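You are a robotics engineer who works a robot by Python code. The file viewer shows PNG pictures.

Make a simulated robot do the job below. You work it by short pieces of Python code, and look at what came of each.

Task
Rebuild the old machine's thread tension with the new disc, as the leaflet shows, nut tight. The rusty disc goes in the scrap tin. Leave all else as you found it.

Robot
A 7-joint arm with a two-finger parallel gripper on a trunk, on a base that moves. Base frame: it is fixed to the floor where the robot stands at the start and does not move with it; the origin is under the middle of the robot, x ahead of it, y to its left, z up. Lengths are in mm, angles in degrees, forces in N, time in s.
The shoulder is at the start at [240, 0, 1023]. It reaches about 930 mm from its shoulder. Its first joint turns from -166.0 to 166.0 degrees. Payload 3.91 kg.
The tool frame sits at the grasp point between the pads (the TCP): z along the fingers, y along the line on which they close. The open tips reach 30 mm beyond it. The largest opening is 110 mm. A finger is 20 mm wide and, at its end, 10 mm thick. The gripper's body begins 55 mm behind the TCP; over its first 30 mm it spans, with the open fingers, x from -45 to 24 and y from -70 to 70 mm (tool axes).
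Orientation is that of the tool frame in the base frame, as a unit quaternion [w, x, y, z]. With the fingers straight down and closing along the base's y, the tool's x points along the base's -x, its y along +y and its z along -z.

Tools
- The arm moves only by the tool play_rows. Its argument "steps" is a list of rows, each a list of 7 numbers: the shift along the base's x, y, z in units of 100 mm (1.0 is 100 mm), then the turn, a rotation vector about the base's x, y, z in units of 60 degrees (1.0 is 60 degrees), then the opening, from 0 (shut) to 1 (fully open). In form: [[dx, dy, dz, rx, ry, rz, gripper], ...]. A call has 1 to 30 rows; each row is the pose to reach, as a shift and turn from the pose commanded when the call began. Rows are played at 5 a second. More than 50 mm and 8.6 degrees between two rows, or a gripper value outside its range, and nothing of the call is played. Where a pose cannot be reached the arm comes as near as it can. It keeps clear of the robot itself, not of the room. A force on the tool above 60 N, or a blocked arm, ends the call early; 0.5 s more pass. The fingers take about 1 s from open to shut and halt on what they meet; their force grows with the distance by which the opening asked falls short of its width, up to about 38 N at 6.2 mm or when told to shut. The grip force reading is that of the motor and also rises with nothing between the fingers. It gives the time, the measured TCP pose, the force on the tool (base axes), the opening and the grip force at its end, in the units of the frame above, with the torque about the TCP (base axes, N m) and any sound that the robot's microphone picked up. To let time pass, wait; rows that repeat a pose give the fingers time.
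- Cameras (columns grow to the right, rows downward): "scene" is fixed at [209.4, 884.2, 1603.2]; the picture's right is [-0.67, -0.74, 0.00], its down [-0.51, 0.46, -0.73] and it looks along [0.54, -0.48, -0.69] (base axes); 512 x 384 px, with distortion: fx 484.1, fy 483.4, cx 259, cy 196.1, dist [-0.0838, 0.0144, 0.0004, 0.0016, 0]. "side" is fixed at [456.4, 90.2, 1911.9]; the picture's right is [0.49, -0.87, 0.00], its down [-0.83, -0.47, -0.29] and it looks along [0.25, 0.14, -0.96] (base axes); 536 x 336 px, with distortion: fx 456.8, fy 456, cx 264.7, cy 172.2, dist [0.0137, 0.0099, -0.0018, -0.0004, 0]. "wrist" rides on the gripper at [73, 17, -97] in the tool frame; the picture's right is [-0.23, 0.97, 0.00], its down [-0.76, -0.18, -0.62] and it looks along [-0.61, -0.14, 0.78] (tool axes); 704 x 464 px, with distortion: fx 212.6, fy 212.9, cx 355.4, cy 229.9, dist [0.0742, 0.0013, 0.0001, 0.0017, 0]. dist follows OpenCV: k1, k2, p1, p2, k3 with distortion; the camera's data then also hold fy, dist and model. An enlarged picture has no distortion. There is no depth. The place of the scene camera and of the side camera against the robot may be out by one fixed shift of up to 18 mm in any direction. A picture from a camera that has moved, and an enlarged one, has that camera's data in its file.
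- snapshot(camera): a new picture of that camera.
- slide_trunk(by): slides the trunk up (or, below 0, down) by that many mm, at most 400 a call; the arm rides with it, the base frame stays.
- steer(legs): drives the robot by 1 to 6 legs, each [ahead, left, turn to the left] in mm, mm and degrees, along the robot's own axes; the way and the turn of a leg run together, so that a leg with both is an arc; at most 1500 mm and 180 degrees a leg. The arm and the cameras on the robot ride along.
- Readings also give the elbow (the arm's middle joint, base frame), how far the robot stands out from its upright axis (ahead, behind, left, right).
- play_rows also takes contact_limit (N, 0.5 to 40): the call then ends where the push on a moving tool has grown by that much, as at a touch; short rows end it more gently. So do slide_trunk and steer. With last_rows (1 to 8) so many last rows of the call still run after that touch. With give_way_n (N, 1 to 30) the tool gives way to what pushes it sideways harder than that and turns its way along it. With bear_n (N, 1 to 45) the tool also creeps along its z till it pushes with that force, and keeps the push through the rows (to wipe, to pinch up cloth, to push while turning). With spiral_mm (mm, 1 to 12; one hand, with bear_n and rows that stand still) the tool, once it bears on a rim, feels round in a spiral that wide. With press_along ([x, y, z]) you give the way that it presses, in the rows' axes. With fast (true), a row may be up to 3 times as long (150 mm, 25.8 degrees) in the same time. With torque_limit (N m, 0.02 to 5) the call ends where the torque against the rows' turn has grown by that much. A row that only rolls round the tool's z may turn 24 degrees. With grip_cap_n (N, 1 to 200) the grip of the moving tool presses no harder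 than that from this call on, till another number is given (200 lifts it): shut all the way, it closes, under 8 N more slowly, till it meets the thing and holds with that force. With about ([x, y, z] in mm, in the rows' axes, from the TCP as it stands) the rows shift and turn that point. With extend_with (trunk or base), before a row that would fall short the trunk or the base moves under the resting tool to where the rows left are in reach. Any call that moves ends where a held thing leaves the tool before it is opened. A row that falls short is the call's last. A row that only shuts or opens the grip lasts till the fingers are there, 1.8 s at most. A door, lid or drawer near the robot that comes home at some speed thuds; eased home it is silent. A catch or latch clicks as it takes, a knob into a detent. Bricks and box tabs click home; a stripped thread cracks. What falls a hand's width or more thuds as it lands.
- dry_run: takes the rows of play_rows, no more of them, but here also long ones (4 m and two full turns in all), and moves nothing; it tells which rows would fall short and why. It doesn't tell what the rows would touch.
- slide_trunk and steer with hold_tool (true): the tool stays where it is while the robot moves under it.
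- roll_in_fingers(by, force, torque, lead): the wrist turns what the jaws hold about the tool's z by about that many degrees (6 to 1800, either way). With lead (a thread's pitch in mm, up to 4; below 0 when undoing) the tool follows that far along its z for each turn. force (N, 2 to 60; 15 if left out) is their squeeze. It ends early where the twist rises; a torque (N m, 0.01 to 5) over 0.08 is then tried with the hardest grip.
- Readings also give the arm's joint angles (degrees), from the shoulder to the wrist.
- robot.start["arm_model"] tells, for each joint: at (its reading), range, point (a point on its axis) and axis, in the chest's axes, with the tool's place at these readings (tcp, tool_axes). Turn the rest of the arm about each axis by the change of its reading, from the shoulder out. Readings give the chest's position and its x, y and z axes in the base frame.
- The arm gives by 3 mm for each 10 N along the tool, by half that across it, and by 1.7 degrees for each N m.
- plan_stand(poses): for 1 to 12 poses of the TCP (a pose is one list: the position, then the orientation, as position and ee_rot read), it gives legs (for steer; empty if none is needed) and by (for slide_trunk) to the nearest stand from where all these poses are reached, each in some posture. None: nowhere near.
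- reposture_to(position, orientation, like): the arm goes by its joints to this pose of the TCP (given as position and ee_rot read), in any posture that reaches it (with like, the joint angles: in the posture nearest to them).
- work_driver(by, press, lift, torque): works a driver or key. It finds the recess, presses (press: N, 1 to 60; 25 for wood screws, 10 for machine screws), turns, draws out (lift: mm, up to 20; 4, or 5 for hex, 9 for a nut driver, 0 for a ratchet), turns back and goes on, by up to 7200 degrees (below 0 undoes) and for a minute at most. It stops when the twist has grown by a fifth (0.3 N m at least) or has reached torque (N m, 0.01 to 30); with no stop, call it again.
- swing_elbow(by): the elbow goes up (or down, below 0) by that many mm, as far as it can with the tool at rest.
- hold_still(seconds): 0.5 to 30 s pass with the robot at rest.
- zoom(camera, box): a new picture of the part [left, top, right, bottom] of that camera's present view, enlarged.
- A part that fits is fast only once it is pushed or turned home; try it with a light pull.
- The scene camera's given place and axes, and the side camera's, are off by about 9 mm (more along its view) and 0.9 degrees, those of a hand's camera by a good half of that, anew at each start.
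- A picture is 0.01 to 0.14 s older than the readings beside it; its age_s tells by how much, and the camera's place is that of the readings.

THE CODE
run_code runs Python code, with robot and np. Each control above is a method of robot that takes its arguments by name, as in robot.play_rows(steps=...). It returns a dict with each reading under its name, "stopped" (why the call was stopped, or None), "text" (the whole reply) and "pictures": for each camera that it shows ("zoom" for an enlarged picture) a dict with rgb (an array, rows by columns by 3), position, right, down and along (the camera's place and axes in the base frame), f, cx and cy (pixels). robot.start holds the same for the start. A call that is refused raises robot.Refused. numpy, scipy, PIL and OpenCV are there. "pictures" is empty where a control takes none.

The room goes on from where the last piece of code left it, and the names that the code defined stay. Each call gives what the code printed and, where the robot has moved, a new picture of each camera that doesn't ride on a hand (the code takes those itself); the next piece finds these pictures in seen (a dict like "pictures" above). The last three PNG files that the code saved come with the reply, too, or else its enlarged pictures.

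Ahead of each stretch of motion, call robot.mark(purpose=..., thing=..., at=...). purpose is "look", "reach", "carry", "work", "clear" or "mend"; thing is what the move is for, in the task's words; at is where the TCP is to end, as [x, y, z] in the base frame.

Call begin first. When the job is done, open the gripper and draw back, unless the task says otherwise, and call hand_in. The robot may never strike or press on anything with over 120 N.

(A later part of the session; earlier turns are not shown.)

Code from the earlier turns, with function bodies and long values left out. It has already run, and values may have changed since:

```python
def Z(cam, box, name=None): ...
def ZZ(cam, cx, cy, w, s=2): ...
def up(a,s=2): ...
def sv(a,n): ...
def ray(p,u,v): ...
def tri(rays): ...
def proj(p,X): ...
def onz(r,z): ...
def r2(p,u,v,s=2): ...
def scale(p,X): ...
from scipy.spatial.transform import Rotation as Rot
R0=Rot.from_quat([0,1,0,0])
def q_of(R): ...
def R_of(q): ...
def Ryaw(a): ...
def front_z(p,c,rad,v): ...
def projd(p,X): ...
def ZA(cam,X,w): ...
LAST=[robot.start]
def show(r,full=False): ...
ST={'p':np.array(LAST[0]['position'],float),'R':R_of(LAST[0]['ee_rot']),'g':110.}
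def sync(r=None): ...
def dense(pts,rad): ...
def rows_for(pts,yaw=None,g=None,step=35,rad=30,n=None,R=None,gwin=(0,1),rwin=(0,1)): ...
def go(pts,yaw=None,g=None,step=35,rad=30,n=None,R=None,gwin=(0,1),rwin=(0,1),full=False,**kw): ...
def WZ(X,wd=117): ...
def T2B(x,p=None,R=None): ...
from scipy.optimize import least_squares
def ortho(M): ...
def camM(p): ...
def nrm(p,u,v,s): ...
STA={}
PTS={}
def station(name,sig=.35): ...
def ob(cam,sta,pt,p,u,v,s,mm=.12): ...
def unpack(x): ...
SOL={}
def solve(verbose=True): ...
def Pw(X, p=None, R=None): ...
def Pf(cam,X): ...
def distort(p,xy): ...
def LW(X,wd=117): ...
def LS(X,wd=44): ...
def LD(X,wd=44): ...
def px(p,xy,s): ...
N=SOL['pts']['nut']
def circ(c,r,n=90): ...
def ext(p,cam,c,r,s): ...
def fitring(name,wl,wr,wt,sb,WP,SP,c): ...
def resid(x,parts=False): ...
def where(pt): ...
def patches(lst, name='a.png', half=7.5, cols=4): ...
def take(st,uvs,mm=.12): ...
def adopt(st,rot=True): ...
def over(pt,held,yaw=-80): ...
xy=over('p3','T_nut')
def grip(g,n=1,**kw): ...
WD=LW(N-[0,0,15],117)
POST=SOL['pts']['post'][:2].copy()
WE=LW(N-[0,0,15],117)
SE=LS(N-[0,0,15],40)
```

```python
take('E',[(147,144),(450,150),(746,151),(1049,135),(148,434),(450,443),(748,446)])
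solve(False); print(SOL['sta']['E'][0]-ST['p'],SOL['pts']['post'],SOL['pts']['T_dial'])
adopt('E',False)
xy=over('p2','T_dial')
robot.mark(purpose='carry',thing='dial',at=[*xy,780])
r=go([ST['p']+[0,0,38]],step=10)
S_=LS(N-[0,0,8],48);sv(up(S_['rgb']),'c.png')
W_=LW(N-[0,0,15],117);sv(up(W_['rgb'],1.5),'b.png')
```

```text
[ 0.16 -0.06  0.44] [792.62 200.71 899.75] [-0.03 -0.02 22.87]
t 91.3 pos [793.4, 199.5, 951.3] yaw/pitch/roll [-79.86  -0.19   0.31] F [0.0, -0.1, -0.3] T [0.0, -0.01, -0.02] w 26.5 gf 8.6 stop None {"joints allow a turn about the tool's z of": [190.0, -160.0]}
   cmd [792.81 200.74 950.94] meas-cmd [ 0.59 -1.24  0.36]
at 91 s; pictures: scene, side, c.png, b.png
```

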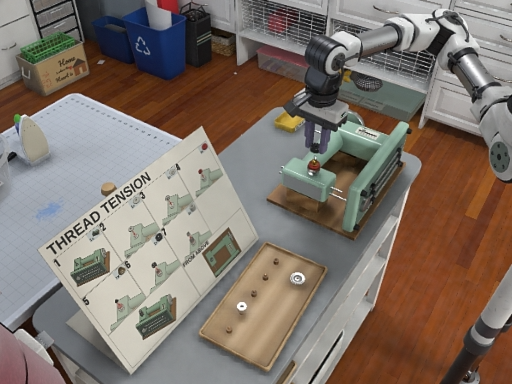

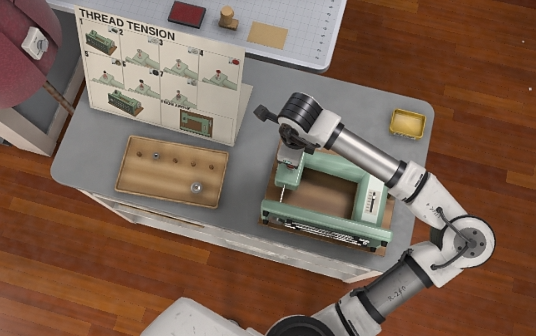

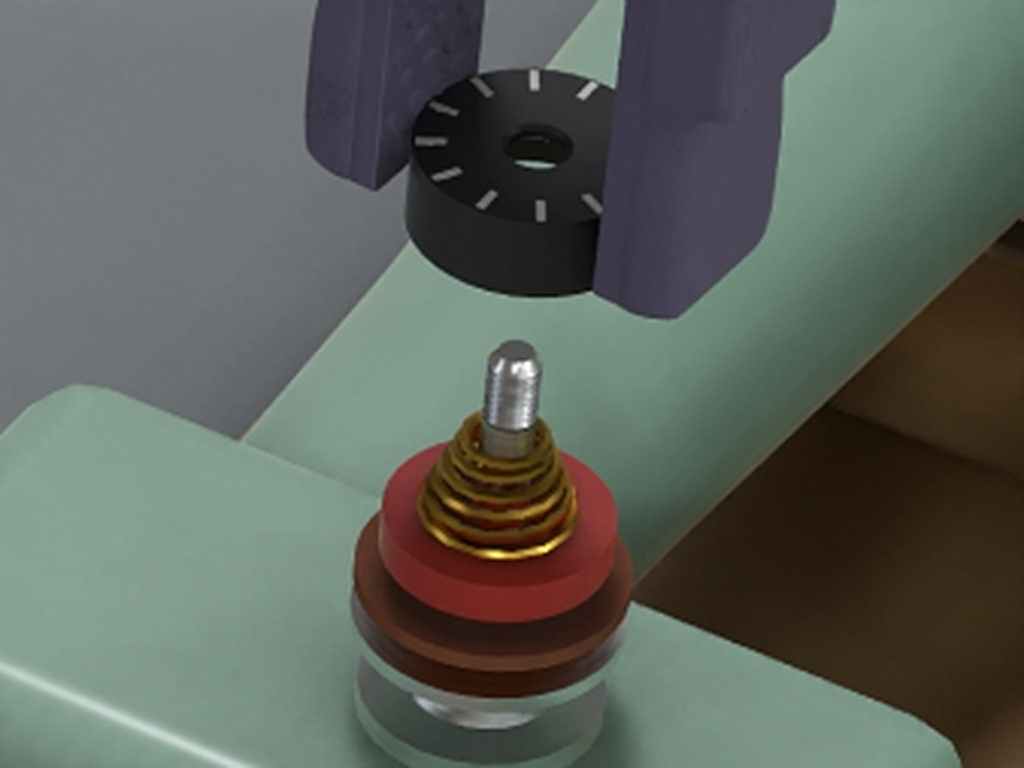

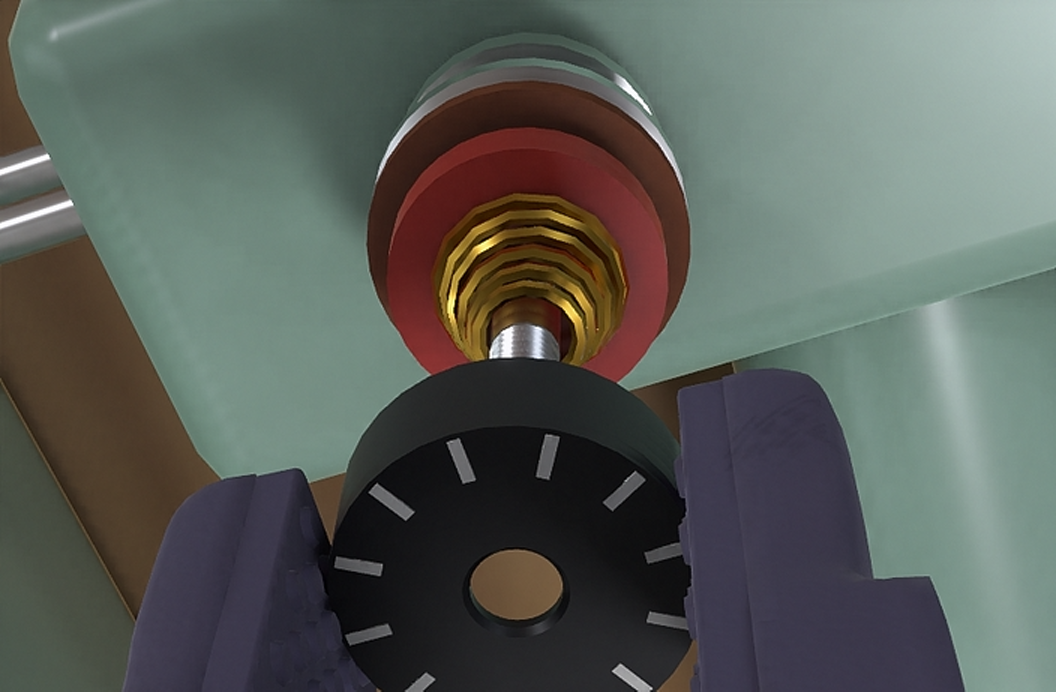

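```python
S_spr=S_; W_spr=W_; pose_spr=(ST['p'].copy(),ST['R'])
r=go([[*POST,975],[*xy,930],[*xy,820]],yaw=-80,rad=[24,70],step=38)
station('F',sig=.5)
patches([('wrist','p2'),('wrist','nutpeg'),('wrist','p4'),('wrist','T_dial'),('scene','F++'),('scene','F+-'),('scene','T_dial'),('wrist','p5')])
```

```text
t 95.0 pos [679.2, 489.4, 819.0] yaw/pitch/roll [-79.86  -0.19   0.31] F [-0.2, -0.6, -0.6] T [-0.03, 0.0, 0.03] w 26.5 gf 8.5 stop None {"joints allow a turn about the tool's z of": [170.0, -180.0]}
   cmd [678.18 489.9  820.  ] meas-cmd [ 1.02 -0.5  -1.  ]
Traceback (most recent call last):
  File "code19", line 29, in patches
    p=LW(X,100); xy=Pw(X); o,M=SOL['cams']['wrist']; Rm=ST['R'].as_matrix(); z=((Rm@M).T@(X-ST['p']-Rm@o))[2]
  File "code14", line 13, in LW
    def LW(X,wd=117): return ZZ('wrist',*distort(w,Pw(X)),wd)
                             ~~^^^^^^^^^^^^^^^^^^^^^^^^^^^^^^
  File "code2", line 5, in ZZ
    p=Z(cam,[cx-w/2,cy-h/2,cx+w/2,cy+h/2])
  File "code1", line 8, in Z
    r = robot.zoom(camera=cam, box=box)
Refused: -28.133620411197214 is not a number from 0 to 464
at 95 s; pictures: scene, side, 142_zoom.png, 143_zoom.png
```

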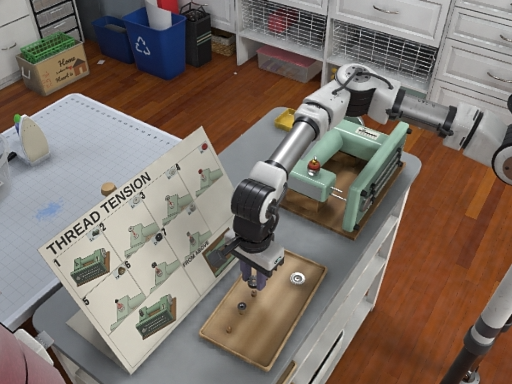

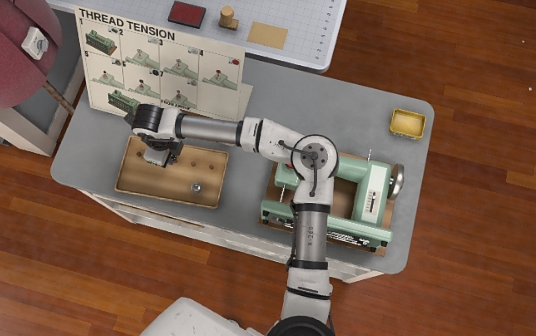

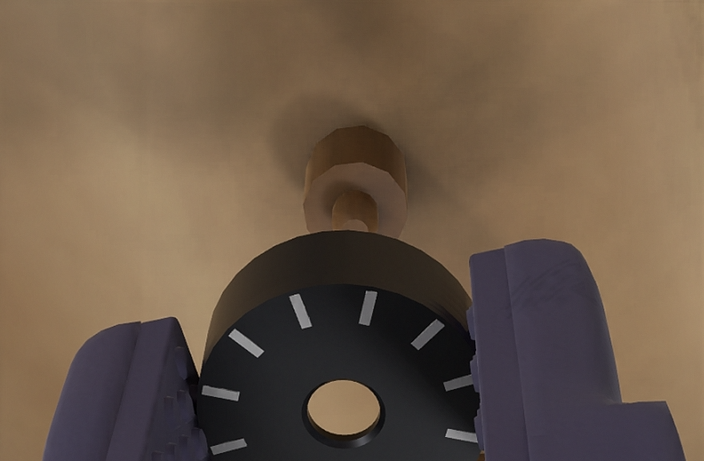

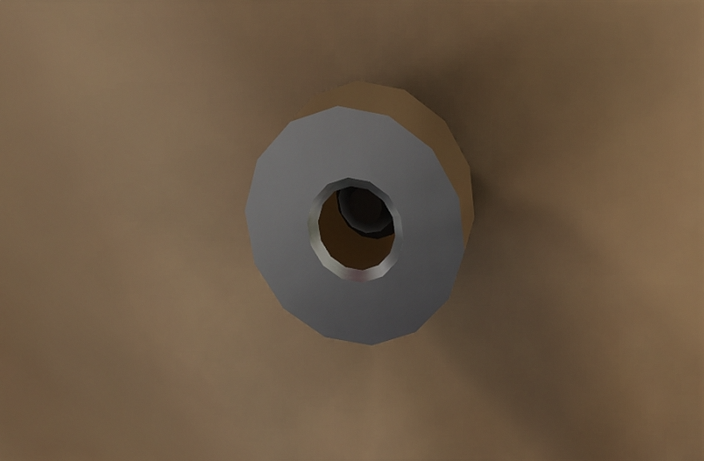

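```python
patches([('wrist','p2'),('wrist','nutpeg'),('wrist','T_dial'),('scene','F++'),('scene','F+-'),('scene','T_dial'),('wrist','p5'),('scene','p2')])
```

```text
at 95 s; pictures: a.png
```

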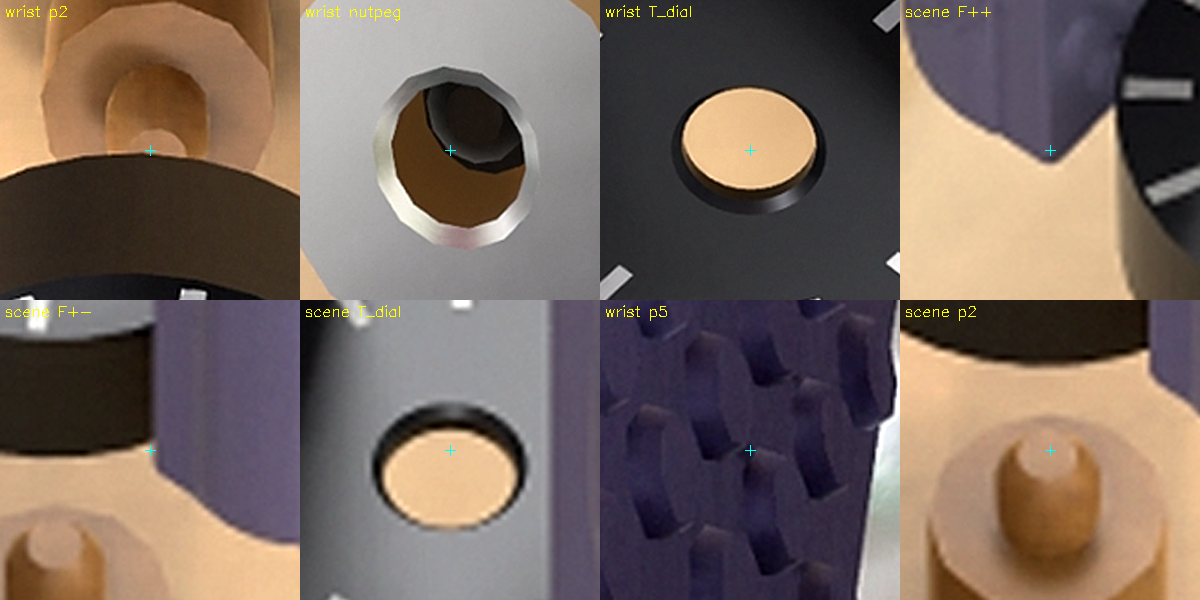

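```python
take('F',[(156,156),(456,158),(749,149),(1049,165),(152,469),(450,467),None,(1048,451)])
def upd(st,*names):
    solve(False); print('pose err',SOL['sta'][st][0]-ST['p'],{n:SOL['pts'][n] for n in names}); adopt(st,False)
upd('F','p2','T_dial')
xy=over('p2','T_dial')
r=go([[*xy,802],[*xy,788]],step=14)
r=go([[*xy,779.6]],n=5,contact_limit=3)
sv(up(LS(SOL['pts']['p2'],40)['rgb']),'c.png');sv(up(LW(SOL['pts']['p2'],117)['rgb'],1.5),'b.png')
```

```text
pose err [-0.17  0.06 -0.27] {'p2': array([678.36, 489.78, 760.07]), 'T_dial': array([ 0.04, -0.04, 22.85])}
t 96.2 pos [678.8, 489.3, 786.1] yaw/pitch/roll [-79.86  -0.19   0.31] F [0.1, -0.7, 0.3] T [0.01, -0.02, 0.0] w 26.5 gf 8.7 stop None {"joints allow a turn about the tool's z of": [160.0, -180.0]}
   cmd [678.41 489.75 788.  ] meas-cmd [ 0.39 -0.45 -1.9 ]
t 97.5 pos [679.5, 488.4, 780.6] yaw/pitch/roll [-79.86  -0.26   0.22] F [0.9, 0.2, -0.5] T [0.02, -0.01, -0.01] w 26.5 gf 8.9 stop None {"joints allow a turn about the tool's z of": [160.0, -180.0]}
   cmd [678.41 489.75 779.6 ] meas-cmd [ 1.09 -1.35  1.  ]
at 98 s; pictures: scene, side, c.png, b.png
```

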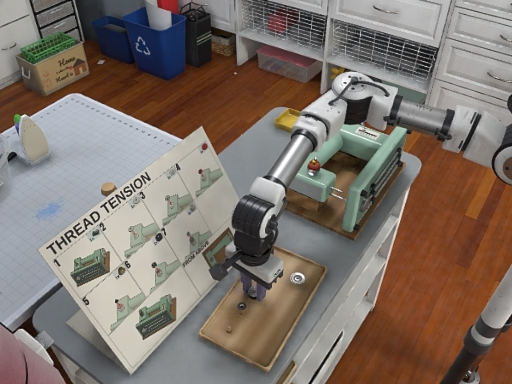

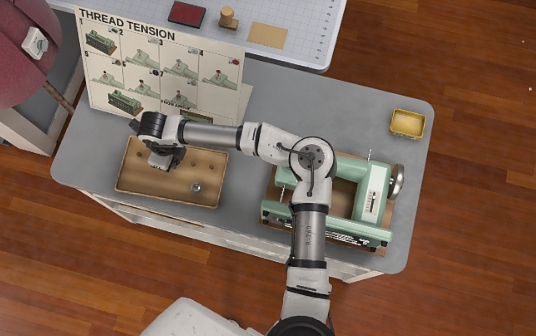

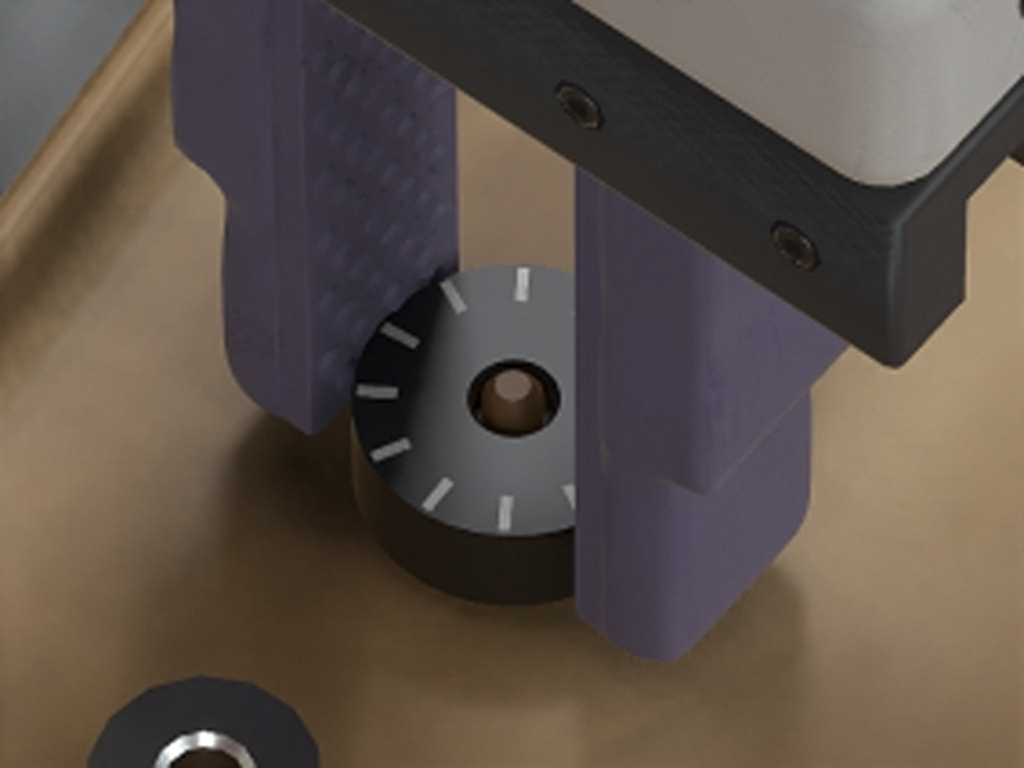

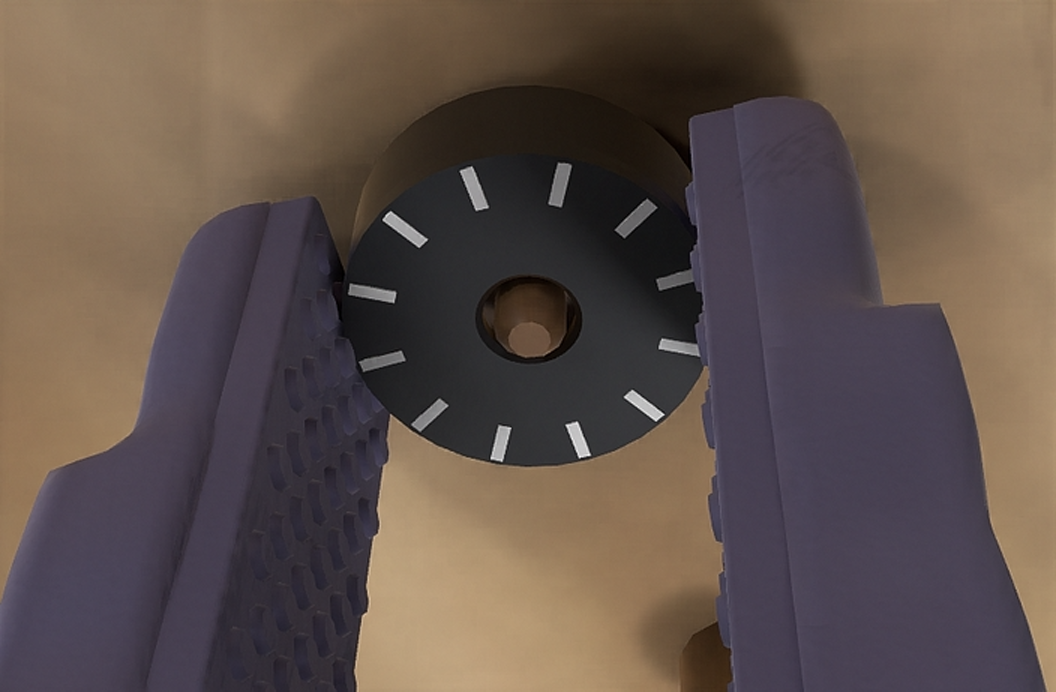

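```python
robot.mark(purpose='clear',thing='dial',at=[*xy,830])
grip(37)
robot.mark(purpose='reach',thing='spring',at=[*POST,908])
r=go([[*xy,935],[*POST,990],[*POST,925]],yaw=-80,g=24,rad=[70,40],step=40,gwin=(.2,.8))
station('G',sig=.5)
PTS['dialpeg']=SOL['pts']['p2']+[0,0,-3]
patches([('wrist','post'),('wrist','F++'),('wrist','F+-'),('scene','F++'),('scene','F+-'),('scene','F-+'),('scene','dialpeg'),('side','dialpeg')])
WG=LW(N-[0,0,22],117);sv(up(WG['rgb'],1.5),'b.png')
SG=LS(N-[0,0,22],36);sv(up(SG['rgb']),'c.png')
```

```text
t 98.3 pos [679.6, 488.5, 780.6] yaw/pitch/roll [-79.86  -0.26   0.22] F [-0.9, 0.3, 1.0] T [-0.01, 0.01, 0.01] w 37.4 gf 0.0 stop None {'mean force': [0.01, 0.06, -0.17], "joints allow a turn about the tool's z of": [160.0, -180.0]}
t 102.6 pos [792.3, 200.3, 925.4] yaw/pitch/roll [-79.7   -0.07  -0.09] F [0.8, 0.2, -0.5] T [0.0, 0.01, -0.03] w 25.2 gf 0.0 stop None {"joints allow a turn about the tool's z of": [190.0, -160.0]}
   cmd [792.65 200.81 925.  ] meas-cmd [-0.35 -0.51  0.4 ]
at 103 s; pictures: scene, side, a.png, b.png, c.png
```

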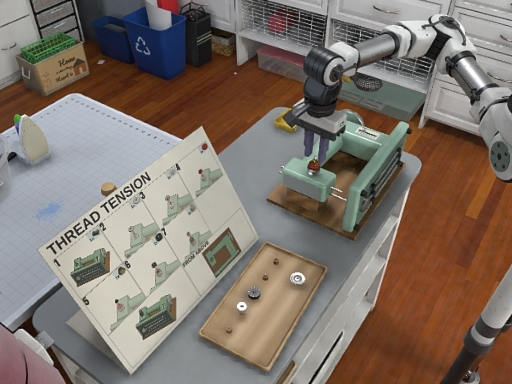

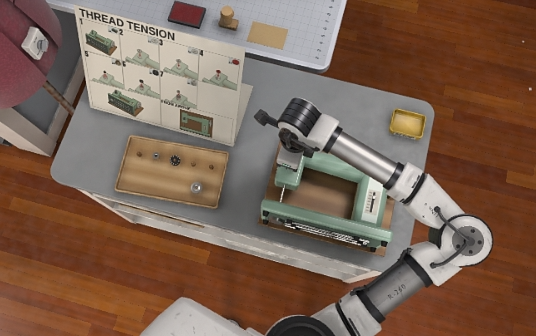

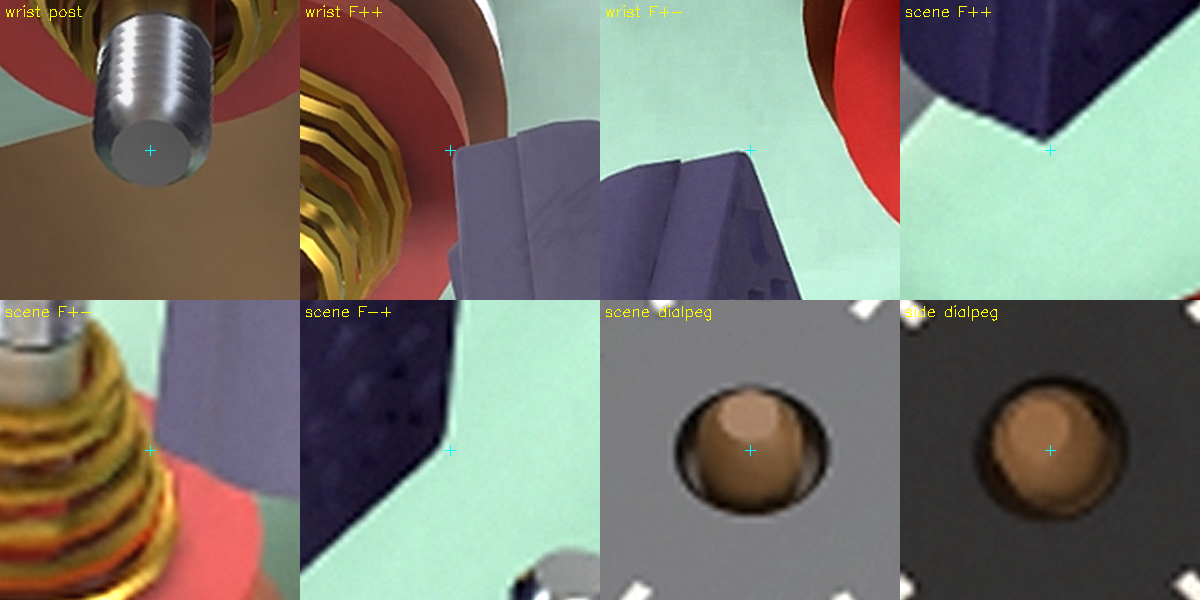

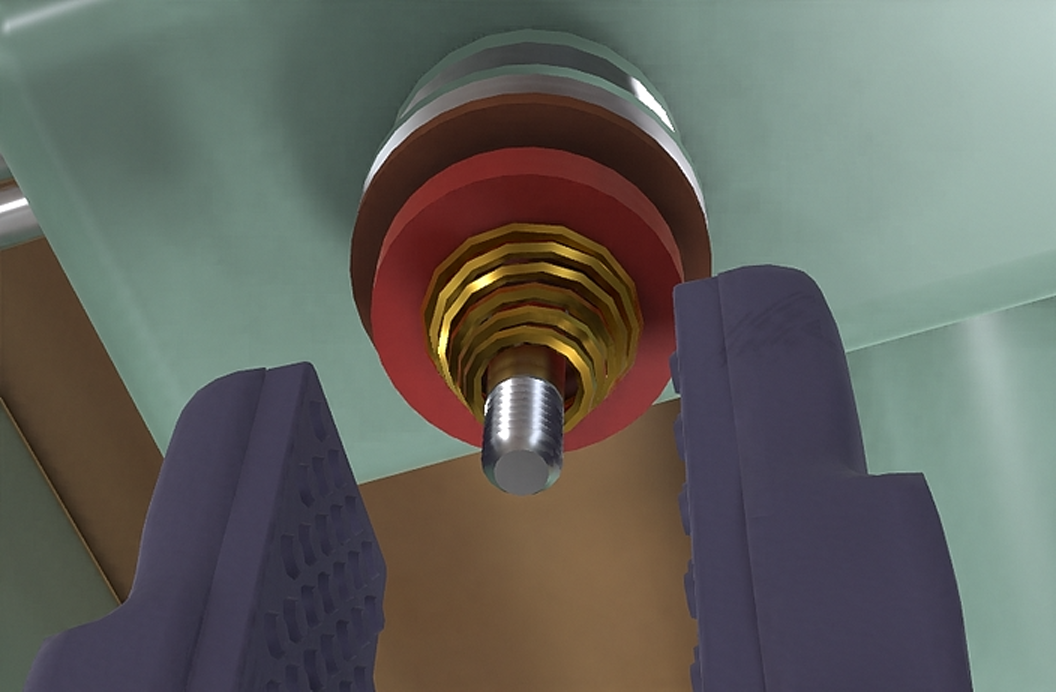

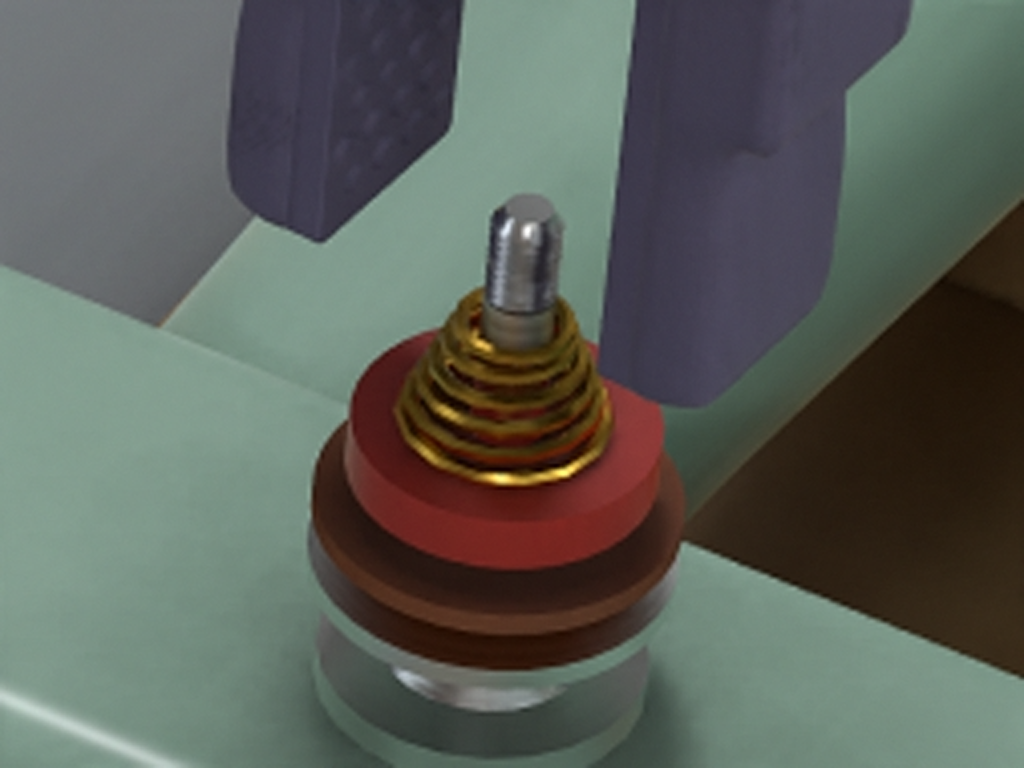

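```python
STA['G']['g']=25.45
take('G',[(151,153),(452,150),(747,151),(1043,143),(154,445),(445,447),(752,451),(1052,449)])
upd('G','post','dialpeg')
def fitring2(name,W4,S4,WP,SP,c0,r0):
    # W4/S4: left,right,top,bottom pixel extents (None if hidden)
    def f(x):
        o=[]
        for E,P_,cam,s in((W4,WP,'wrist',1.5),(S4,SP,'scene',2)):
            a,b=ext(P_,cam,x[:3],x[3],s)
            o+=[m-e for m,e in zip((a[0],b[0],a[1],b[1]),E) if e is not None]
        return o+list((x[:2]-c0[:2])/.4)
    s=least_squares(f,[*c0,r0]); print(name,s.x[:3],'dia',round(2*s.x[3],2),s.fun); return s.x
c0=np.array([*POST,877.])
fitring2('felt top',(371,683,174,None),(349,665,None,522),WG,SG,c0,13)
fitring2('felt bot',(None,None,147,None),(345,659,None,569),WG,SG,c0,13)
fitring2('spring base',(423,644,222,None),(394,613,None,486),WG,SG,c0,9)
fitring2('rust bot',(350,711,93,None),(310,686,None,634),WG,SG,c0,15)
fitring2('low top',(None,None,74,None),(307,None,None,669),WG,SG,c0,15)
```

```text
pose err [-0.01  0.2   0.36] {'post': array([792.64, 200.64, 899.75]), 'dialpeg': array([678.42, 489.74, 756.93])}
felt top [792.65 200.64 877.14] dia 25.84 [-0.78  1.38 -0.97  2.03 -0.89 -0.31 -0.01 -0.42]
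felt bot [792.85 200.47 871.91] dia 25.98 [-0.58  0.39  0.   -0.29  0.51 -0.84]
spring base [793.16 200.56 877.41] dia 18.1 [ 0.45 -0.41 -1.08  0.34  0.56 -0.61  1.26 -0.61]
rust bot [792.73 200.51 867.2 ] dia 31.16 [ 0.16  0.24 -1.12  0.94  0.09 -0.49  0.2  -0.74]
low top [792.84 200.55 863.26] dia 31.03 [-0.45  0.31 -0.2   0.46 -0.65]
at 103 s; pictures: none, as the robot has not moved
```

```python
POST=SOL['pts']['post'][:2].copy()
r=go([[*POST,907.2]],g=22,n=6,contact_limit=2.5)
station('H',sig=.5)
patches([('wrist','post'),('wrist','F++'),('wrist','F+-'),('scene','F++'),('scene','F+-'),('scene','F-+')])
SH=LS(N-[0,0,22],36);sv(up(SH['rgb']),'c.png')
```

```text
t 104.6 pos [793.8, 200.3, 907.4] yaw/pitch/roll [-79.7   -0.07  -0.09] F [0.0, 0.0, 0.7] T [0.05, -0.03, 0.0] w 22.3 gf 0.1 stop stopped in row 6: the force on the tool changed by as much as was asked; the commanded pose now lies on the row's line, as far along as the tool got {"joints allow a turn about the tool's z of": [190.0, -160.0], 'stopped in row 6': "the force on the tool changed by as much as was asked; the commanded pose now lies on the row's line, as far along as the tool got"}
   cmd [793.8 200.3 907.4] meas-cmd [0. 0. 0.]
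at 105 s; pictures: scene, side, a.png, c.png
```

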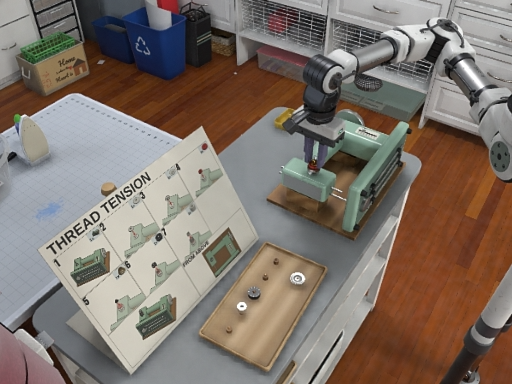

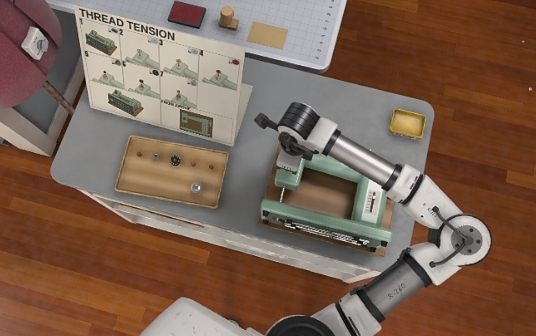

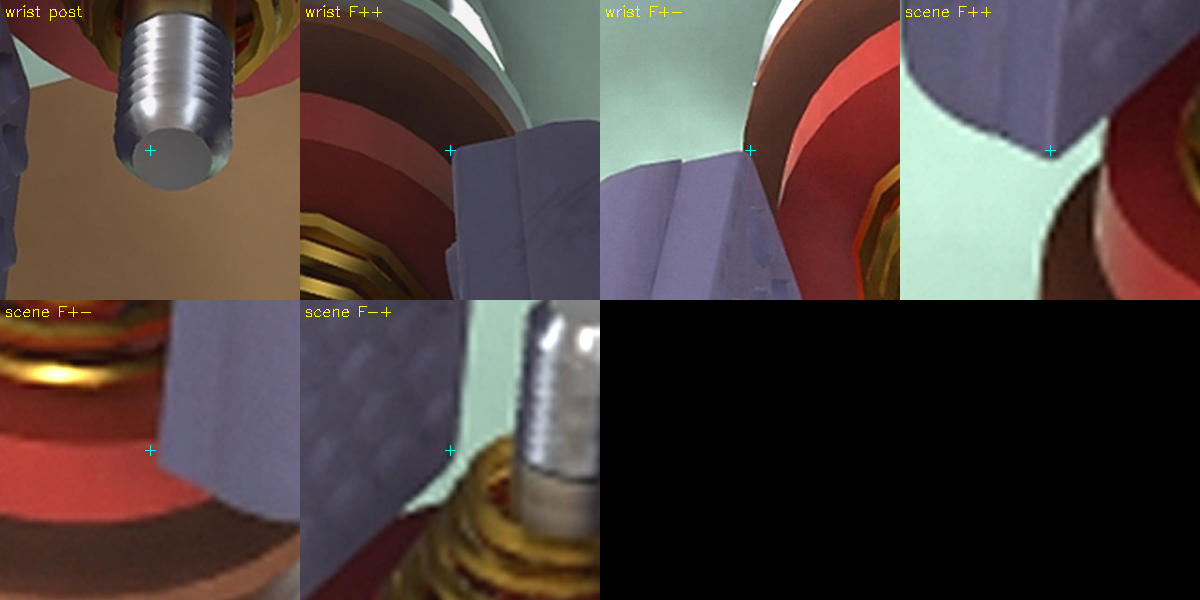

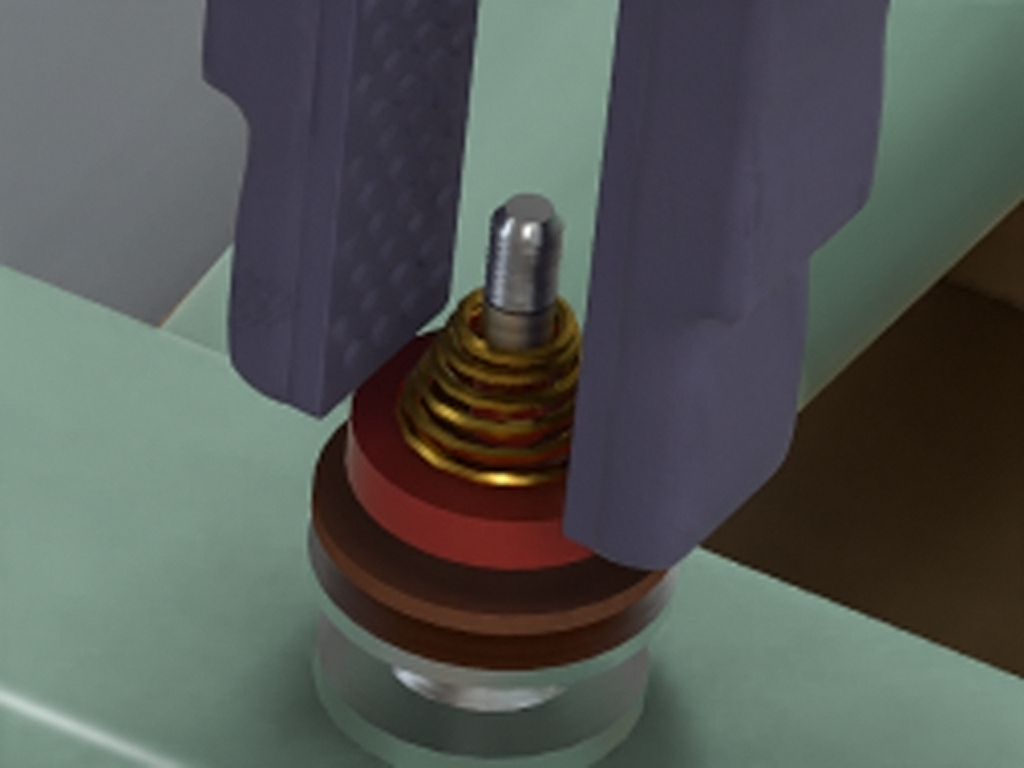

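```python
def go(pts,yaw=None,g=None,step=35,rad=30,n=None,R=None,gwin=(0,1),rwin=(0,1),full=False,**kw):
    if not hasattr(pts[0],'__len__'): pts=[pts]
    rows,Rt,g1=rows_for(pts,yaw,g,step,rad,n,R,gwin,rwin)
    r=robot.play_rows(steps=rows,**kw); show(r,full)
    ST['g']=g1
    if r['stopped']:
        D=dense([ST['p']]+list(pts),rad); s=np.r_[0,np.cumsum(np.linalg.norm(np.diff(D,axis=0),axis=1))]
        Q=np.array([np.interp(np.arange(0,s[-1]+.05,.05),s,D[:,k]) for k in range(3)]).T
        ST['p']=Q[np.argmin(np.linalg.norm(Q-r['position'],axis=1))]
        if (Rt*ST['R'].inv()).magnitude()>.01: ST['R']=R_of(r['ee_rot'])
    else: ST['p']=np.array(pts[-1],float); ST['R']=Rt
    print('   cmd',ST['p'],'meas-cmd',np.array(r['position'])-ST['p'])
    return r
def show(r,full=False):
    LAST[0]=r
    if full: print(r['text']); return r
    R=R_of(r['ee_rot']); e=(R*R0.inv()).as_euler('ZYX',degrees=True)
    print('t',r['clock'],'pos',r['position'],'ypr',e,'F',r['contact_force'],'T',r['wrist_torque'],'w',r['grip_width'],'gf',r['grip_force'],'stop',r['stopped'], {k:v for k,v in r.items() if k not in robot.start and not k.startswith(('joints','stopped'))})
    return r
take('H',[(172,159),(452,150),(747,151),(1053,162),(158,464),(456,463)])
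STA['H'].update(p=np.array([*POST,907.3]),R=Ryaw(-80),g=22.55); ST['R']=Ryaw(-80); ST['p']=np.array([*POST,907.3])
upd('H','post')
r=grip(0,grip_cap_n=6)
SH=LS(N-[0,0,22],36);sv(up(SH['rgb']),'c.png')
WH=LW(N-[0,0,22],117);sv(up(WH['rgb'],1.5),'b.png'); pose_H=ST['p'].copy()
```

```text
pose err [0.09 0.19 0.13] {'post': array([792.64, 200.59, 899.74])}
t 105.3 pos [793.8, 200.3, 907.5] ypr [-79.7   -0.23  -0.1 ] F [-0.5, 0.5, -0.4] T [0.0, 0.01, 0.0] w 17.6 gf 7.7 stop None {'mean force': [-0.07, -0.26, 0.24]}
at 105 s; pictures: scene, side, c.png, b.png
```

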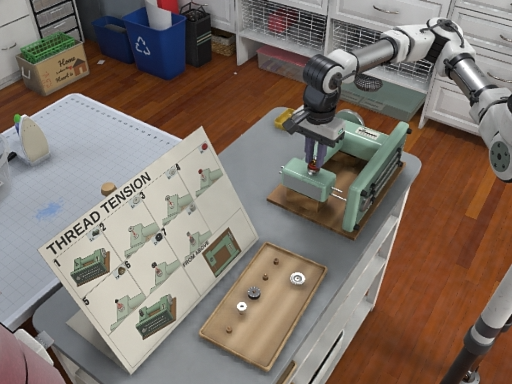

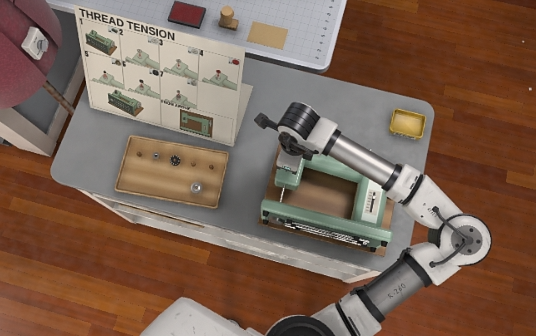

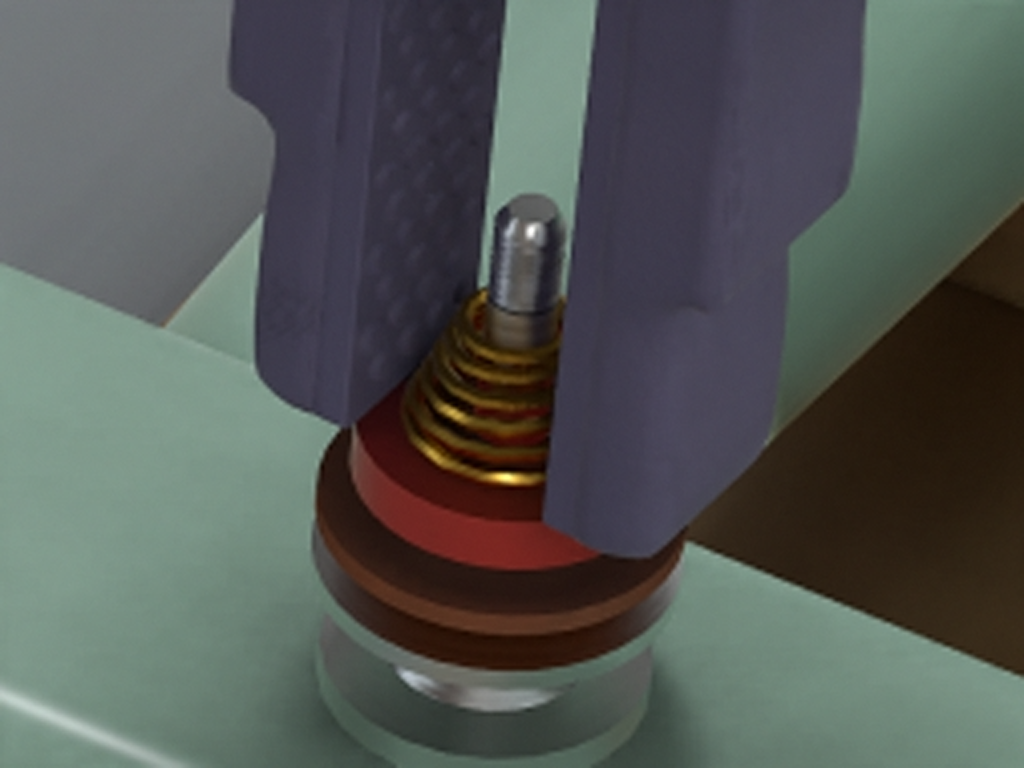

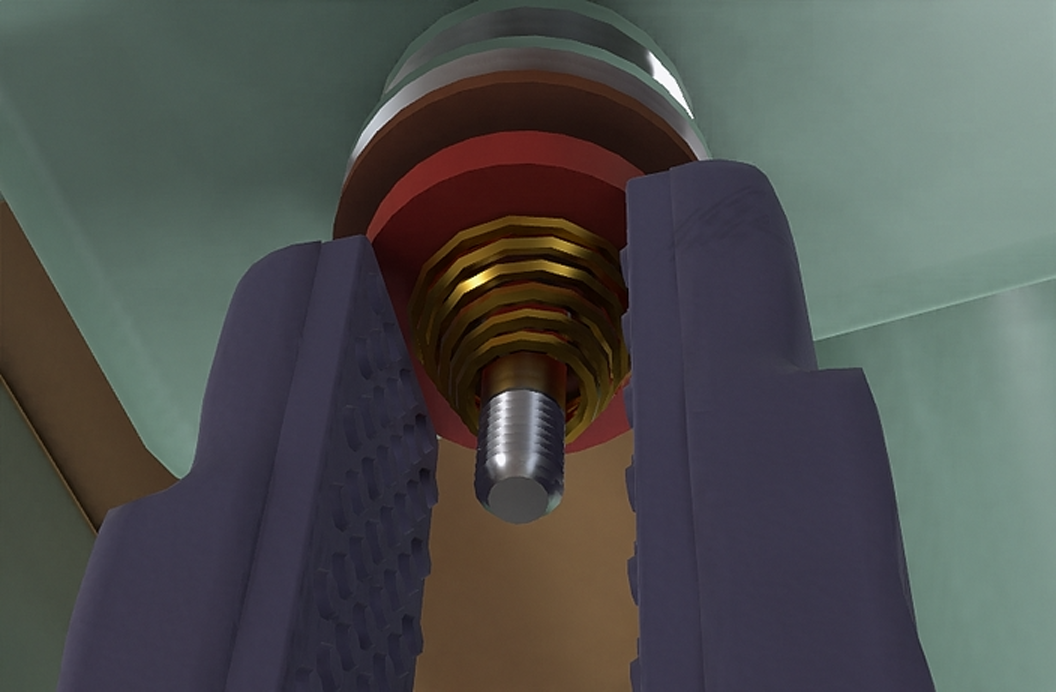

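```python
xy=over('p1',[0,0])
robot.mark(purpose='carry',thing='spring',at=[*xy,785])
r=go([ST['p']+[0,0,38]],step=9)
station('I',sig=.5)
SI=LS(T2B([0,0,30]),36);sv(up(SI['rgb']),'c.png')
WI=LW(T2B([0,0,30]),117);sv(up(WI['rgb'],1.5),'b.png')
PTS['T_spr']=np.array([0,0,19.5])
patches([('wrist','post'),('scene','F++'),('scene','F+-'),('wrist','T_spr'),('scene','T_spr')],cols=5)
```

```text
t 107.1 pos [793.8, 199.1, 945.7] ypr [-79.7   -0.07  -0.09] F [0.3, -0.5, -0.1] T [0.01, 0.0, -0.01] w 17.6 gf 7.7 stop None {}
   cmd [792.74 200.83 945.43] meas-cmd [ 1.06 -1.73  0.27]
at 107 s; pictures: scene, side, c.png, b.png, a.png
```

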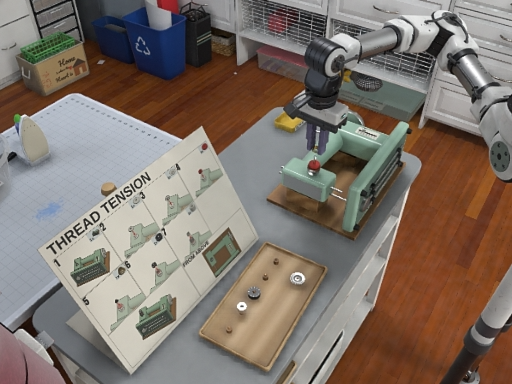

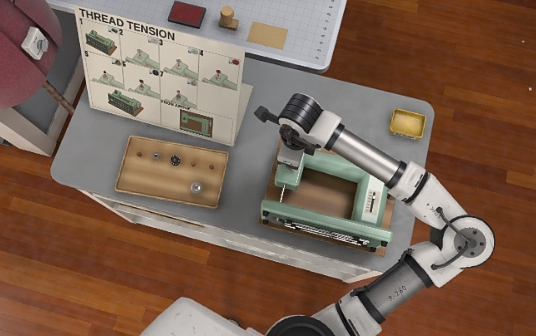

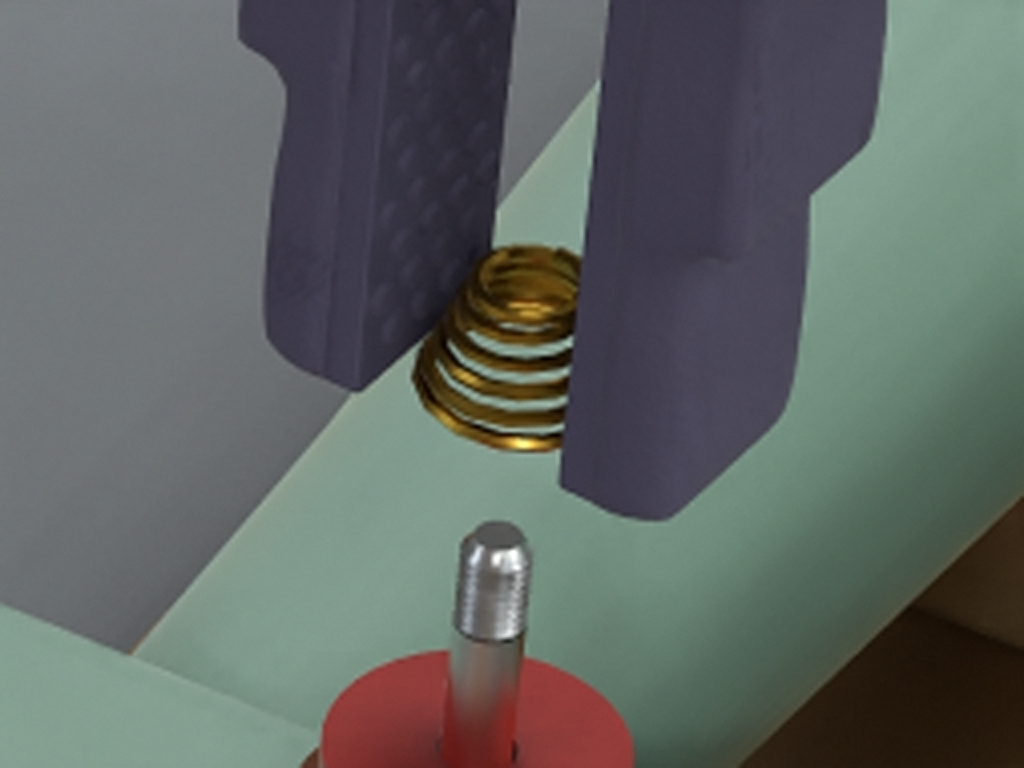

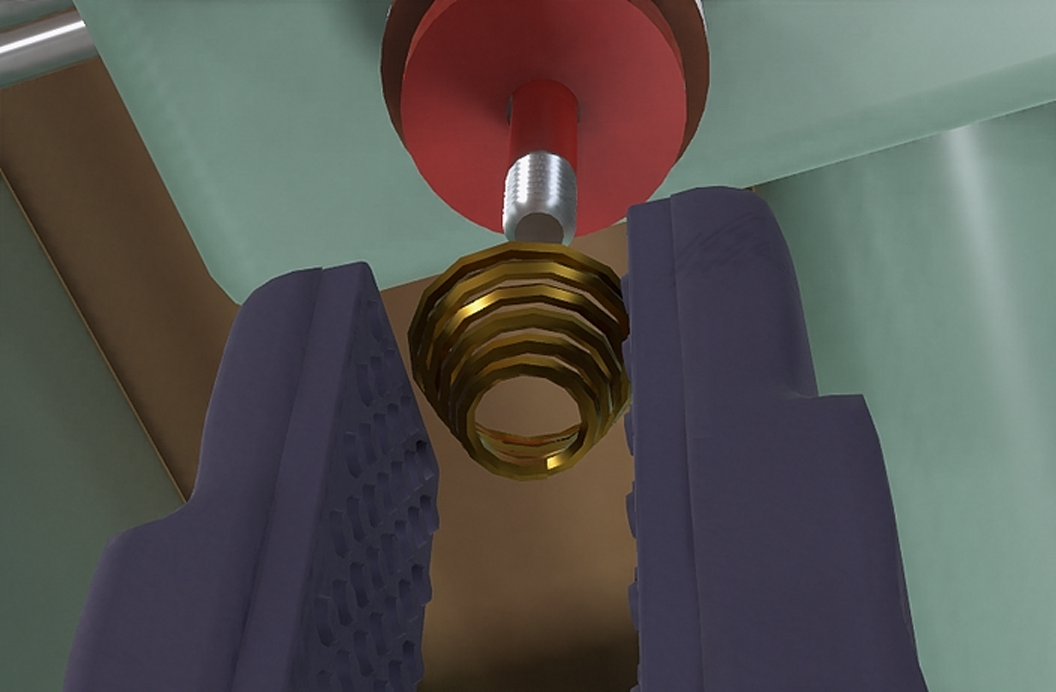

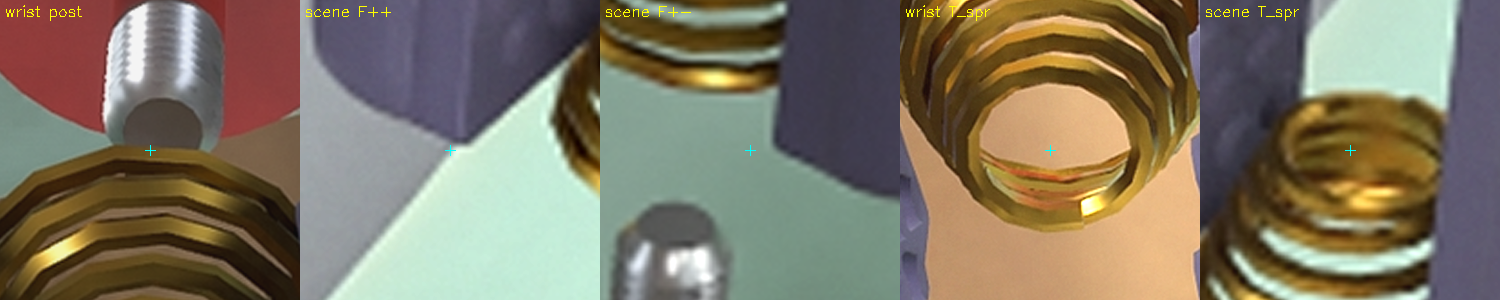

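```python
STA['I']['sig']=.8
take('I',[(163,132),(467,147),(773,146),(1055,148),(1367,147)])
upd('I','T_spr')
r=go([[*POST,970],[*xy,925],[*xy,815]],yaw=-80,rad=[24,70],step=34)
station('J',sig=.8)
patches([('wrist','p1'),('wrist','p2'),('wrist','dialpeg'),('wrist','T_spr'),('scene','F++'),('scene','F+-'),('scene','T_spr'),('scene','p1')])
```

```text
pose err [-0.64 -0.71  0.25] {'T_spr': array([-0.09,  0.23, 19.72])}
t 110.9 pos [695.0, 442.1, 815.7] ypr [-79.86  -0.01   0.16] F [0.8, 0.4, -0.1] T [0.0, -0.02, 0.0] w 17.6 gf 8.3 stop None {}
   cmd [694.76 442.62 815.  ] meas-cmd [ 0.24 -0.52  0.7 ]
at 111 s; pictures: scene, side, a.png
```

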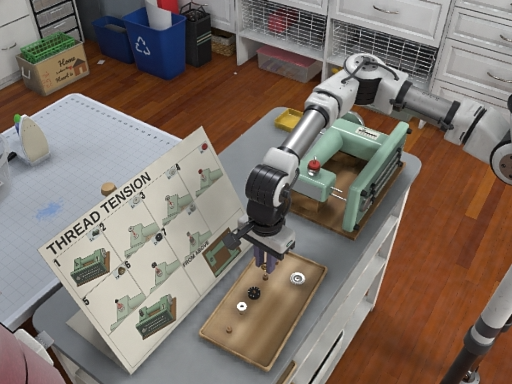

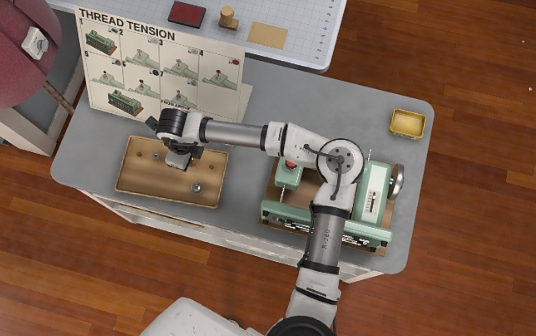

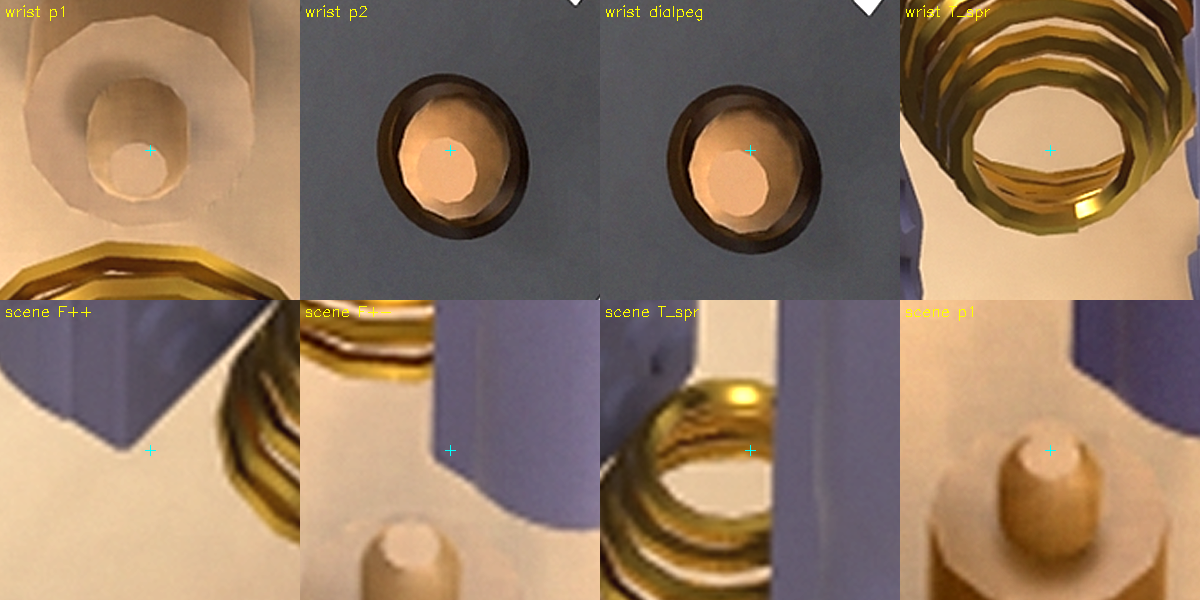

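```python
take('J',[(137,170),(445,170),(744,169),(1050,151),(123,453),(432,457),(733,452),(1050,452)])
upd('J','T_spr','p1')
xy=over('p1','T_spr')
r=go([[*xy,803],[*xy,792]],step=12)
r=go([[*xy,784.5]],n=6,contact_limit=2)
sv(up(LS(SOL['pts']['p1'],36)['rgb']),'c.png');sv(up(LW(SOL['pts']['p1'],117)['rgb'],1.5),'b.png')
patches([('wrist','p2'),('wrist','T_spr'),('scene','F++'),('scene','F+-')])
```

```text
pose err [ 0.51  0.86 -0.03] {'T_spr': array([-0.22,  0.22, 19.81]), 'p1': array([694.64, 442.66, 760.16])}
t 112.0 pos [695.3, 441.3, 792.1] ypr [-79.86  -0.01   0.16] F [-0.4, 0.0, 0.0] T [0.0, 0.01, -0.03] w 17.6 gf 7.7 stop None {}
   cmd [694.39 442.84 792.  ] meas-cmd [ 0.91 -1.54  0.1 ]
t 113.4 pos [695.4, 441.8, 784.8] ypr [-79.86  -0.01   0.16] F [0.0, -0.5, 1.0] T [-0.01, 0.02, 0.01] w 17.6 gf 7.4 stop None {}
   cmd [694.39 442.84 784.5 ] meas-cmd [ 1.01 -1.04  0.3 ]
at 113 s; pictures: scene, side, c.png, b.png, a.png
```

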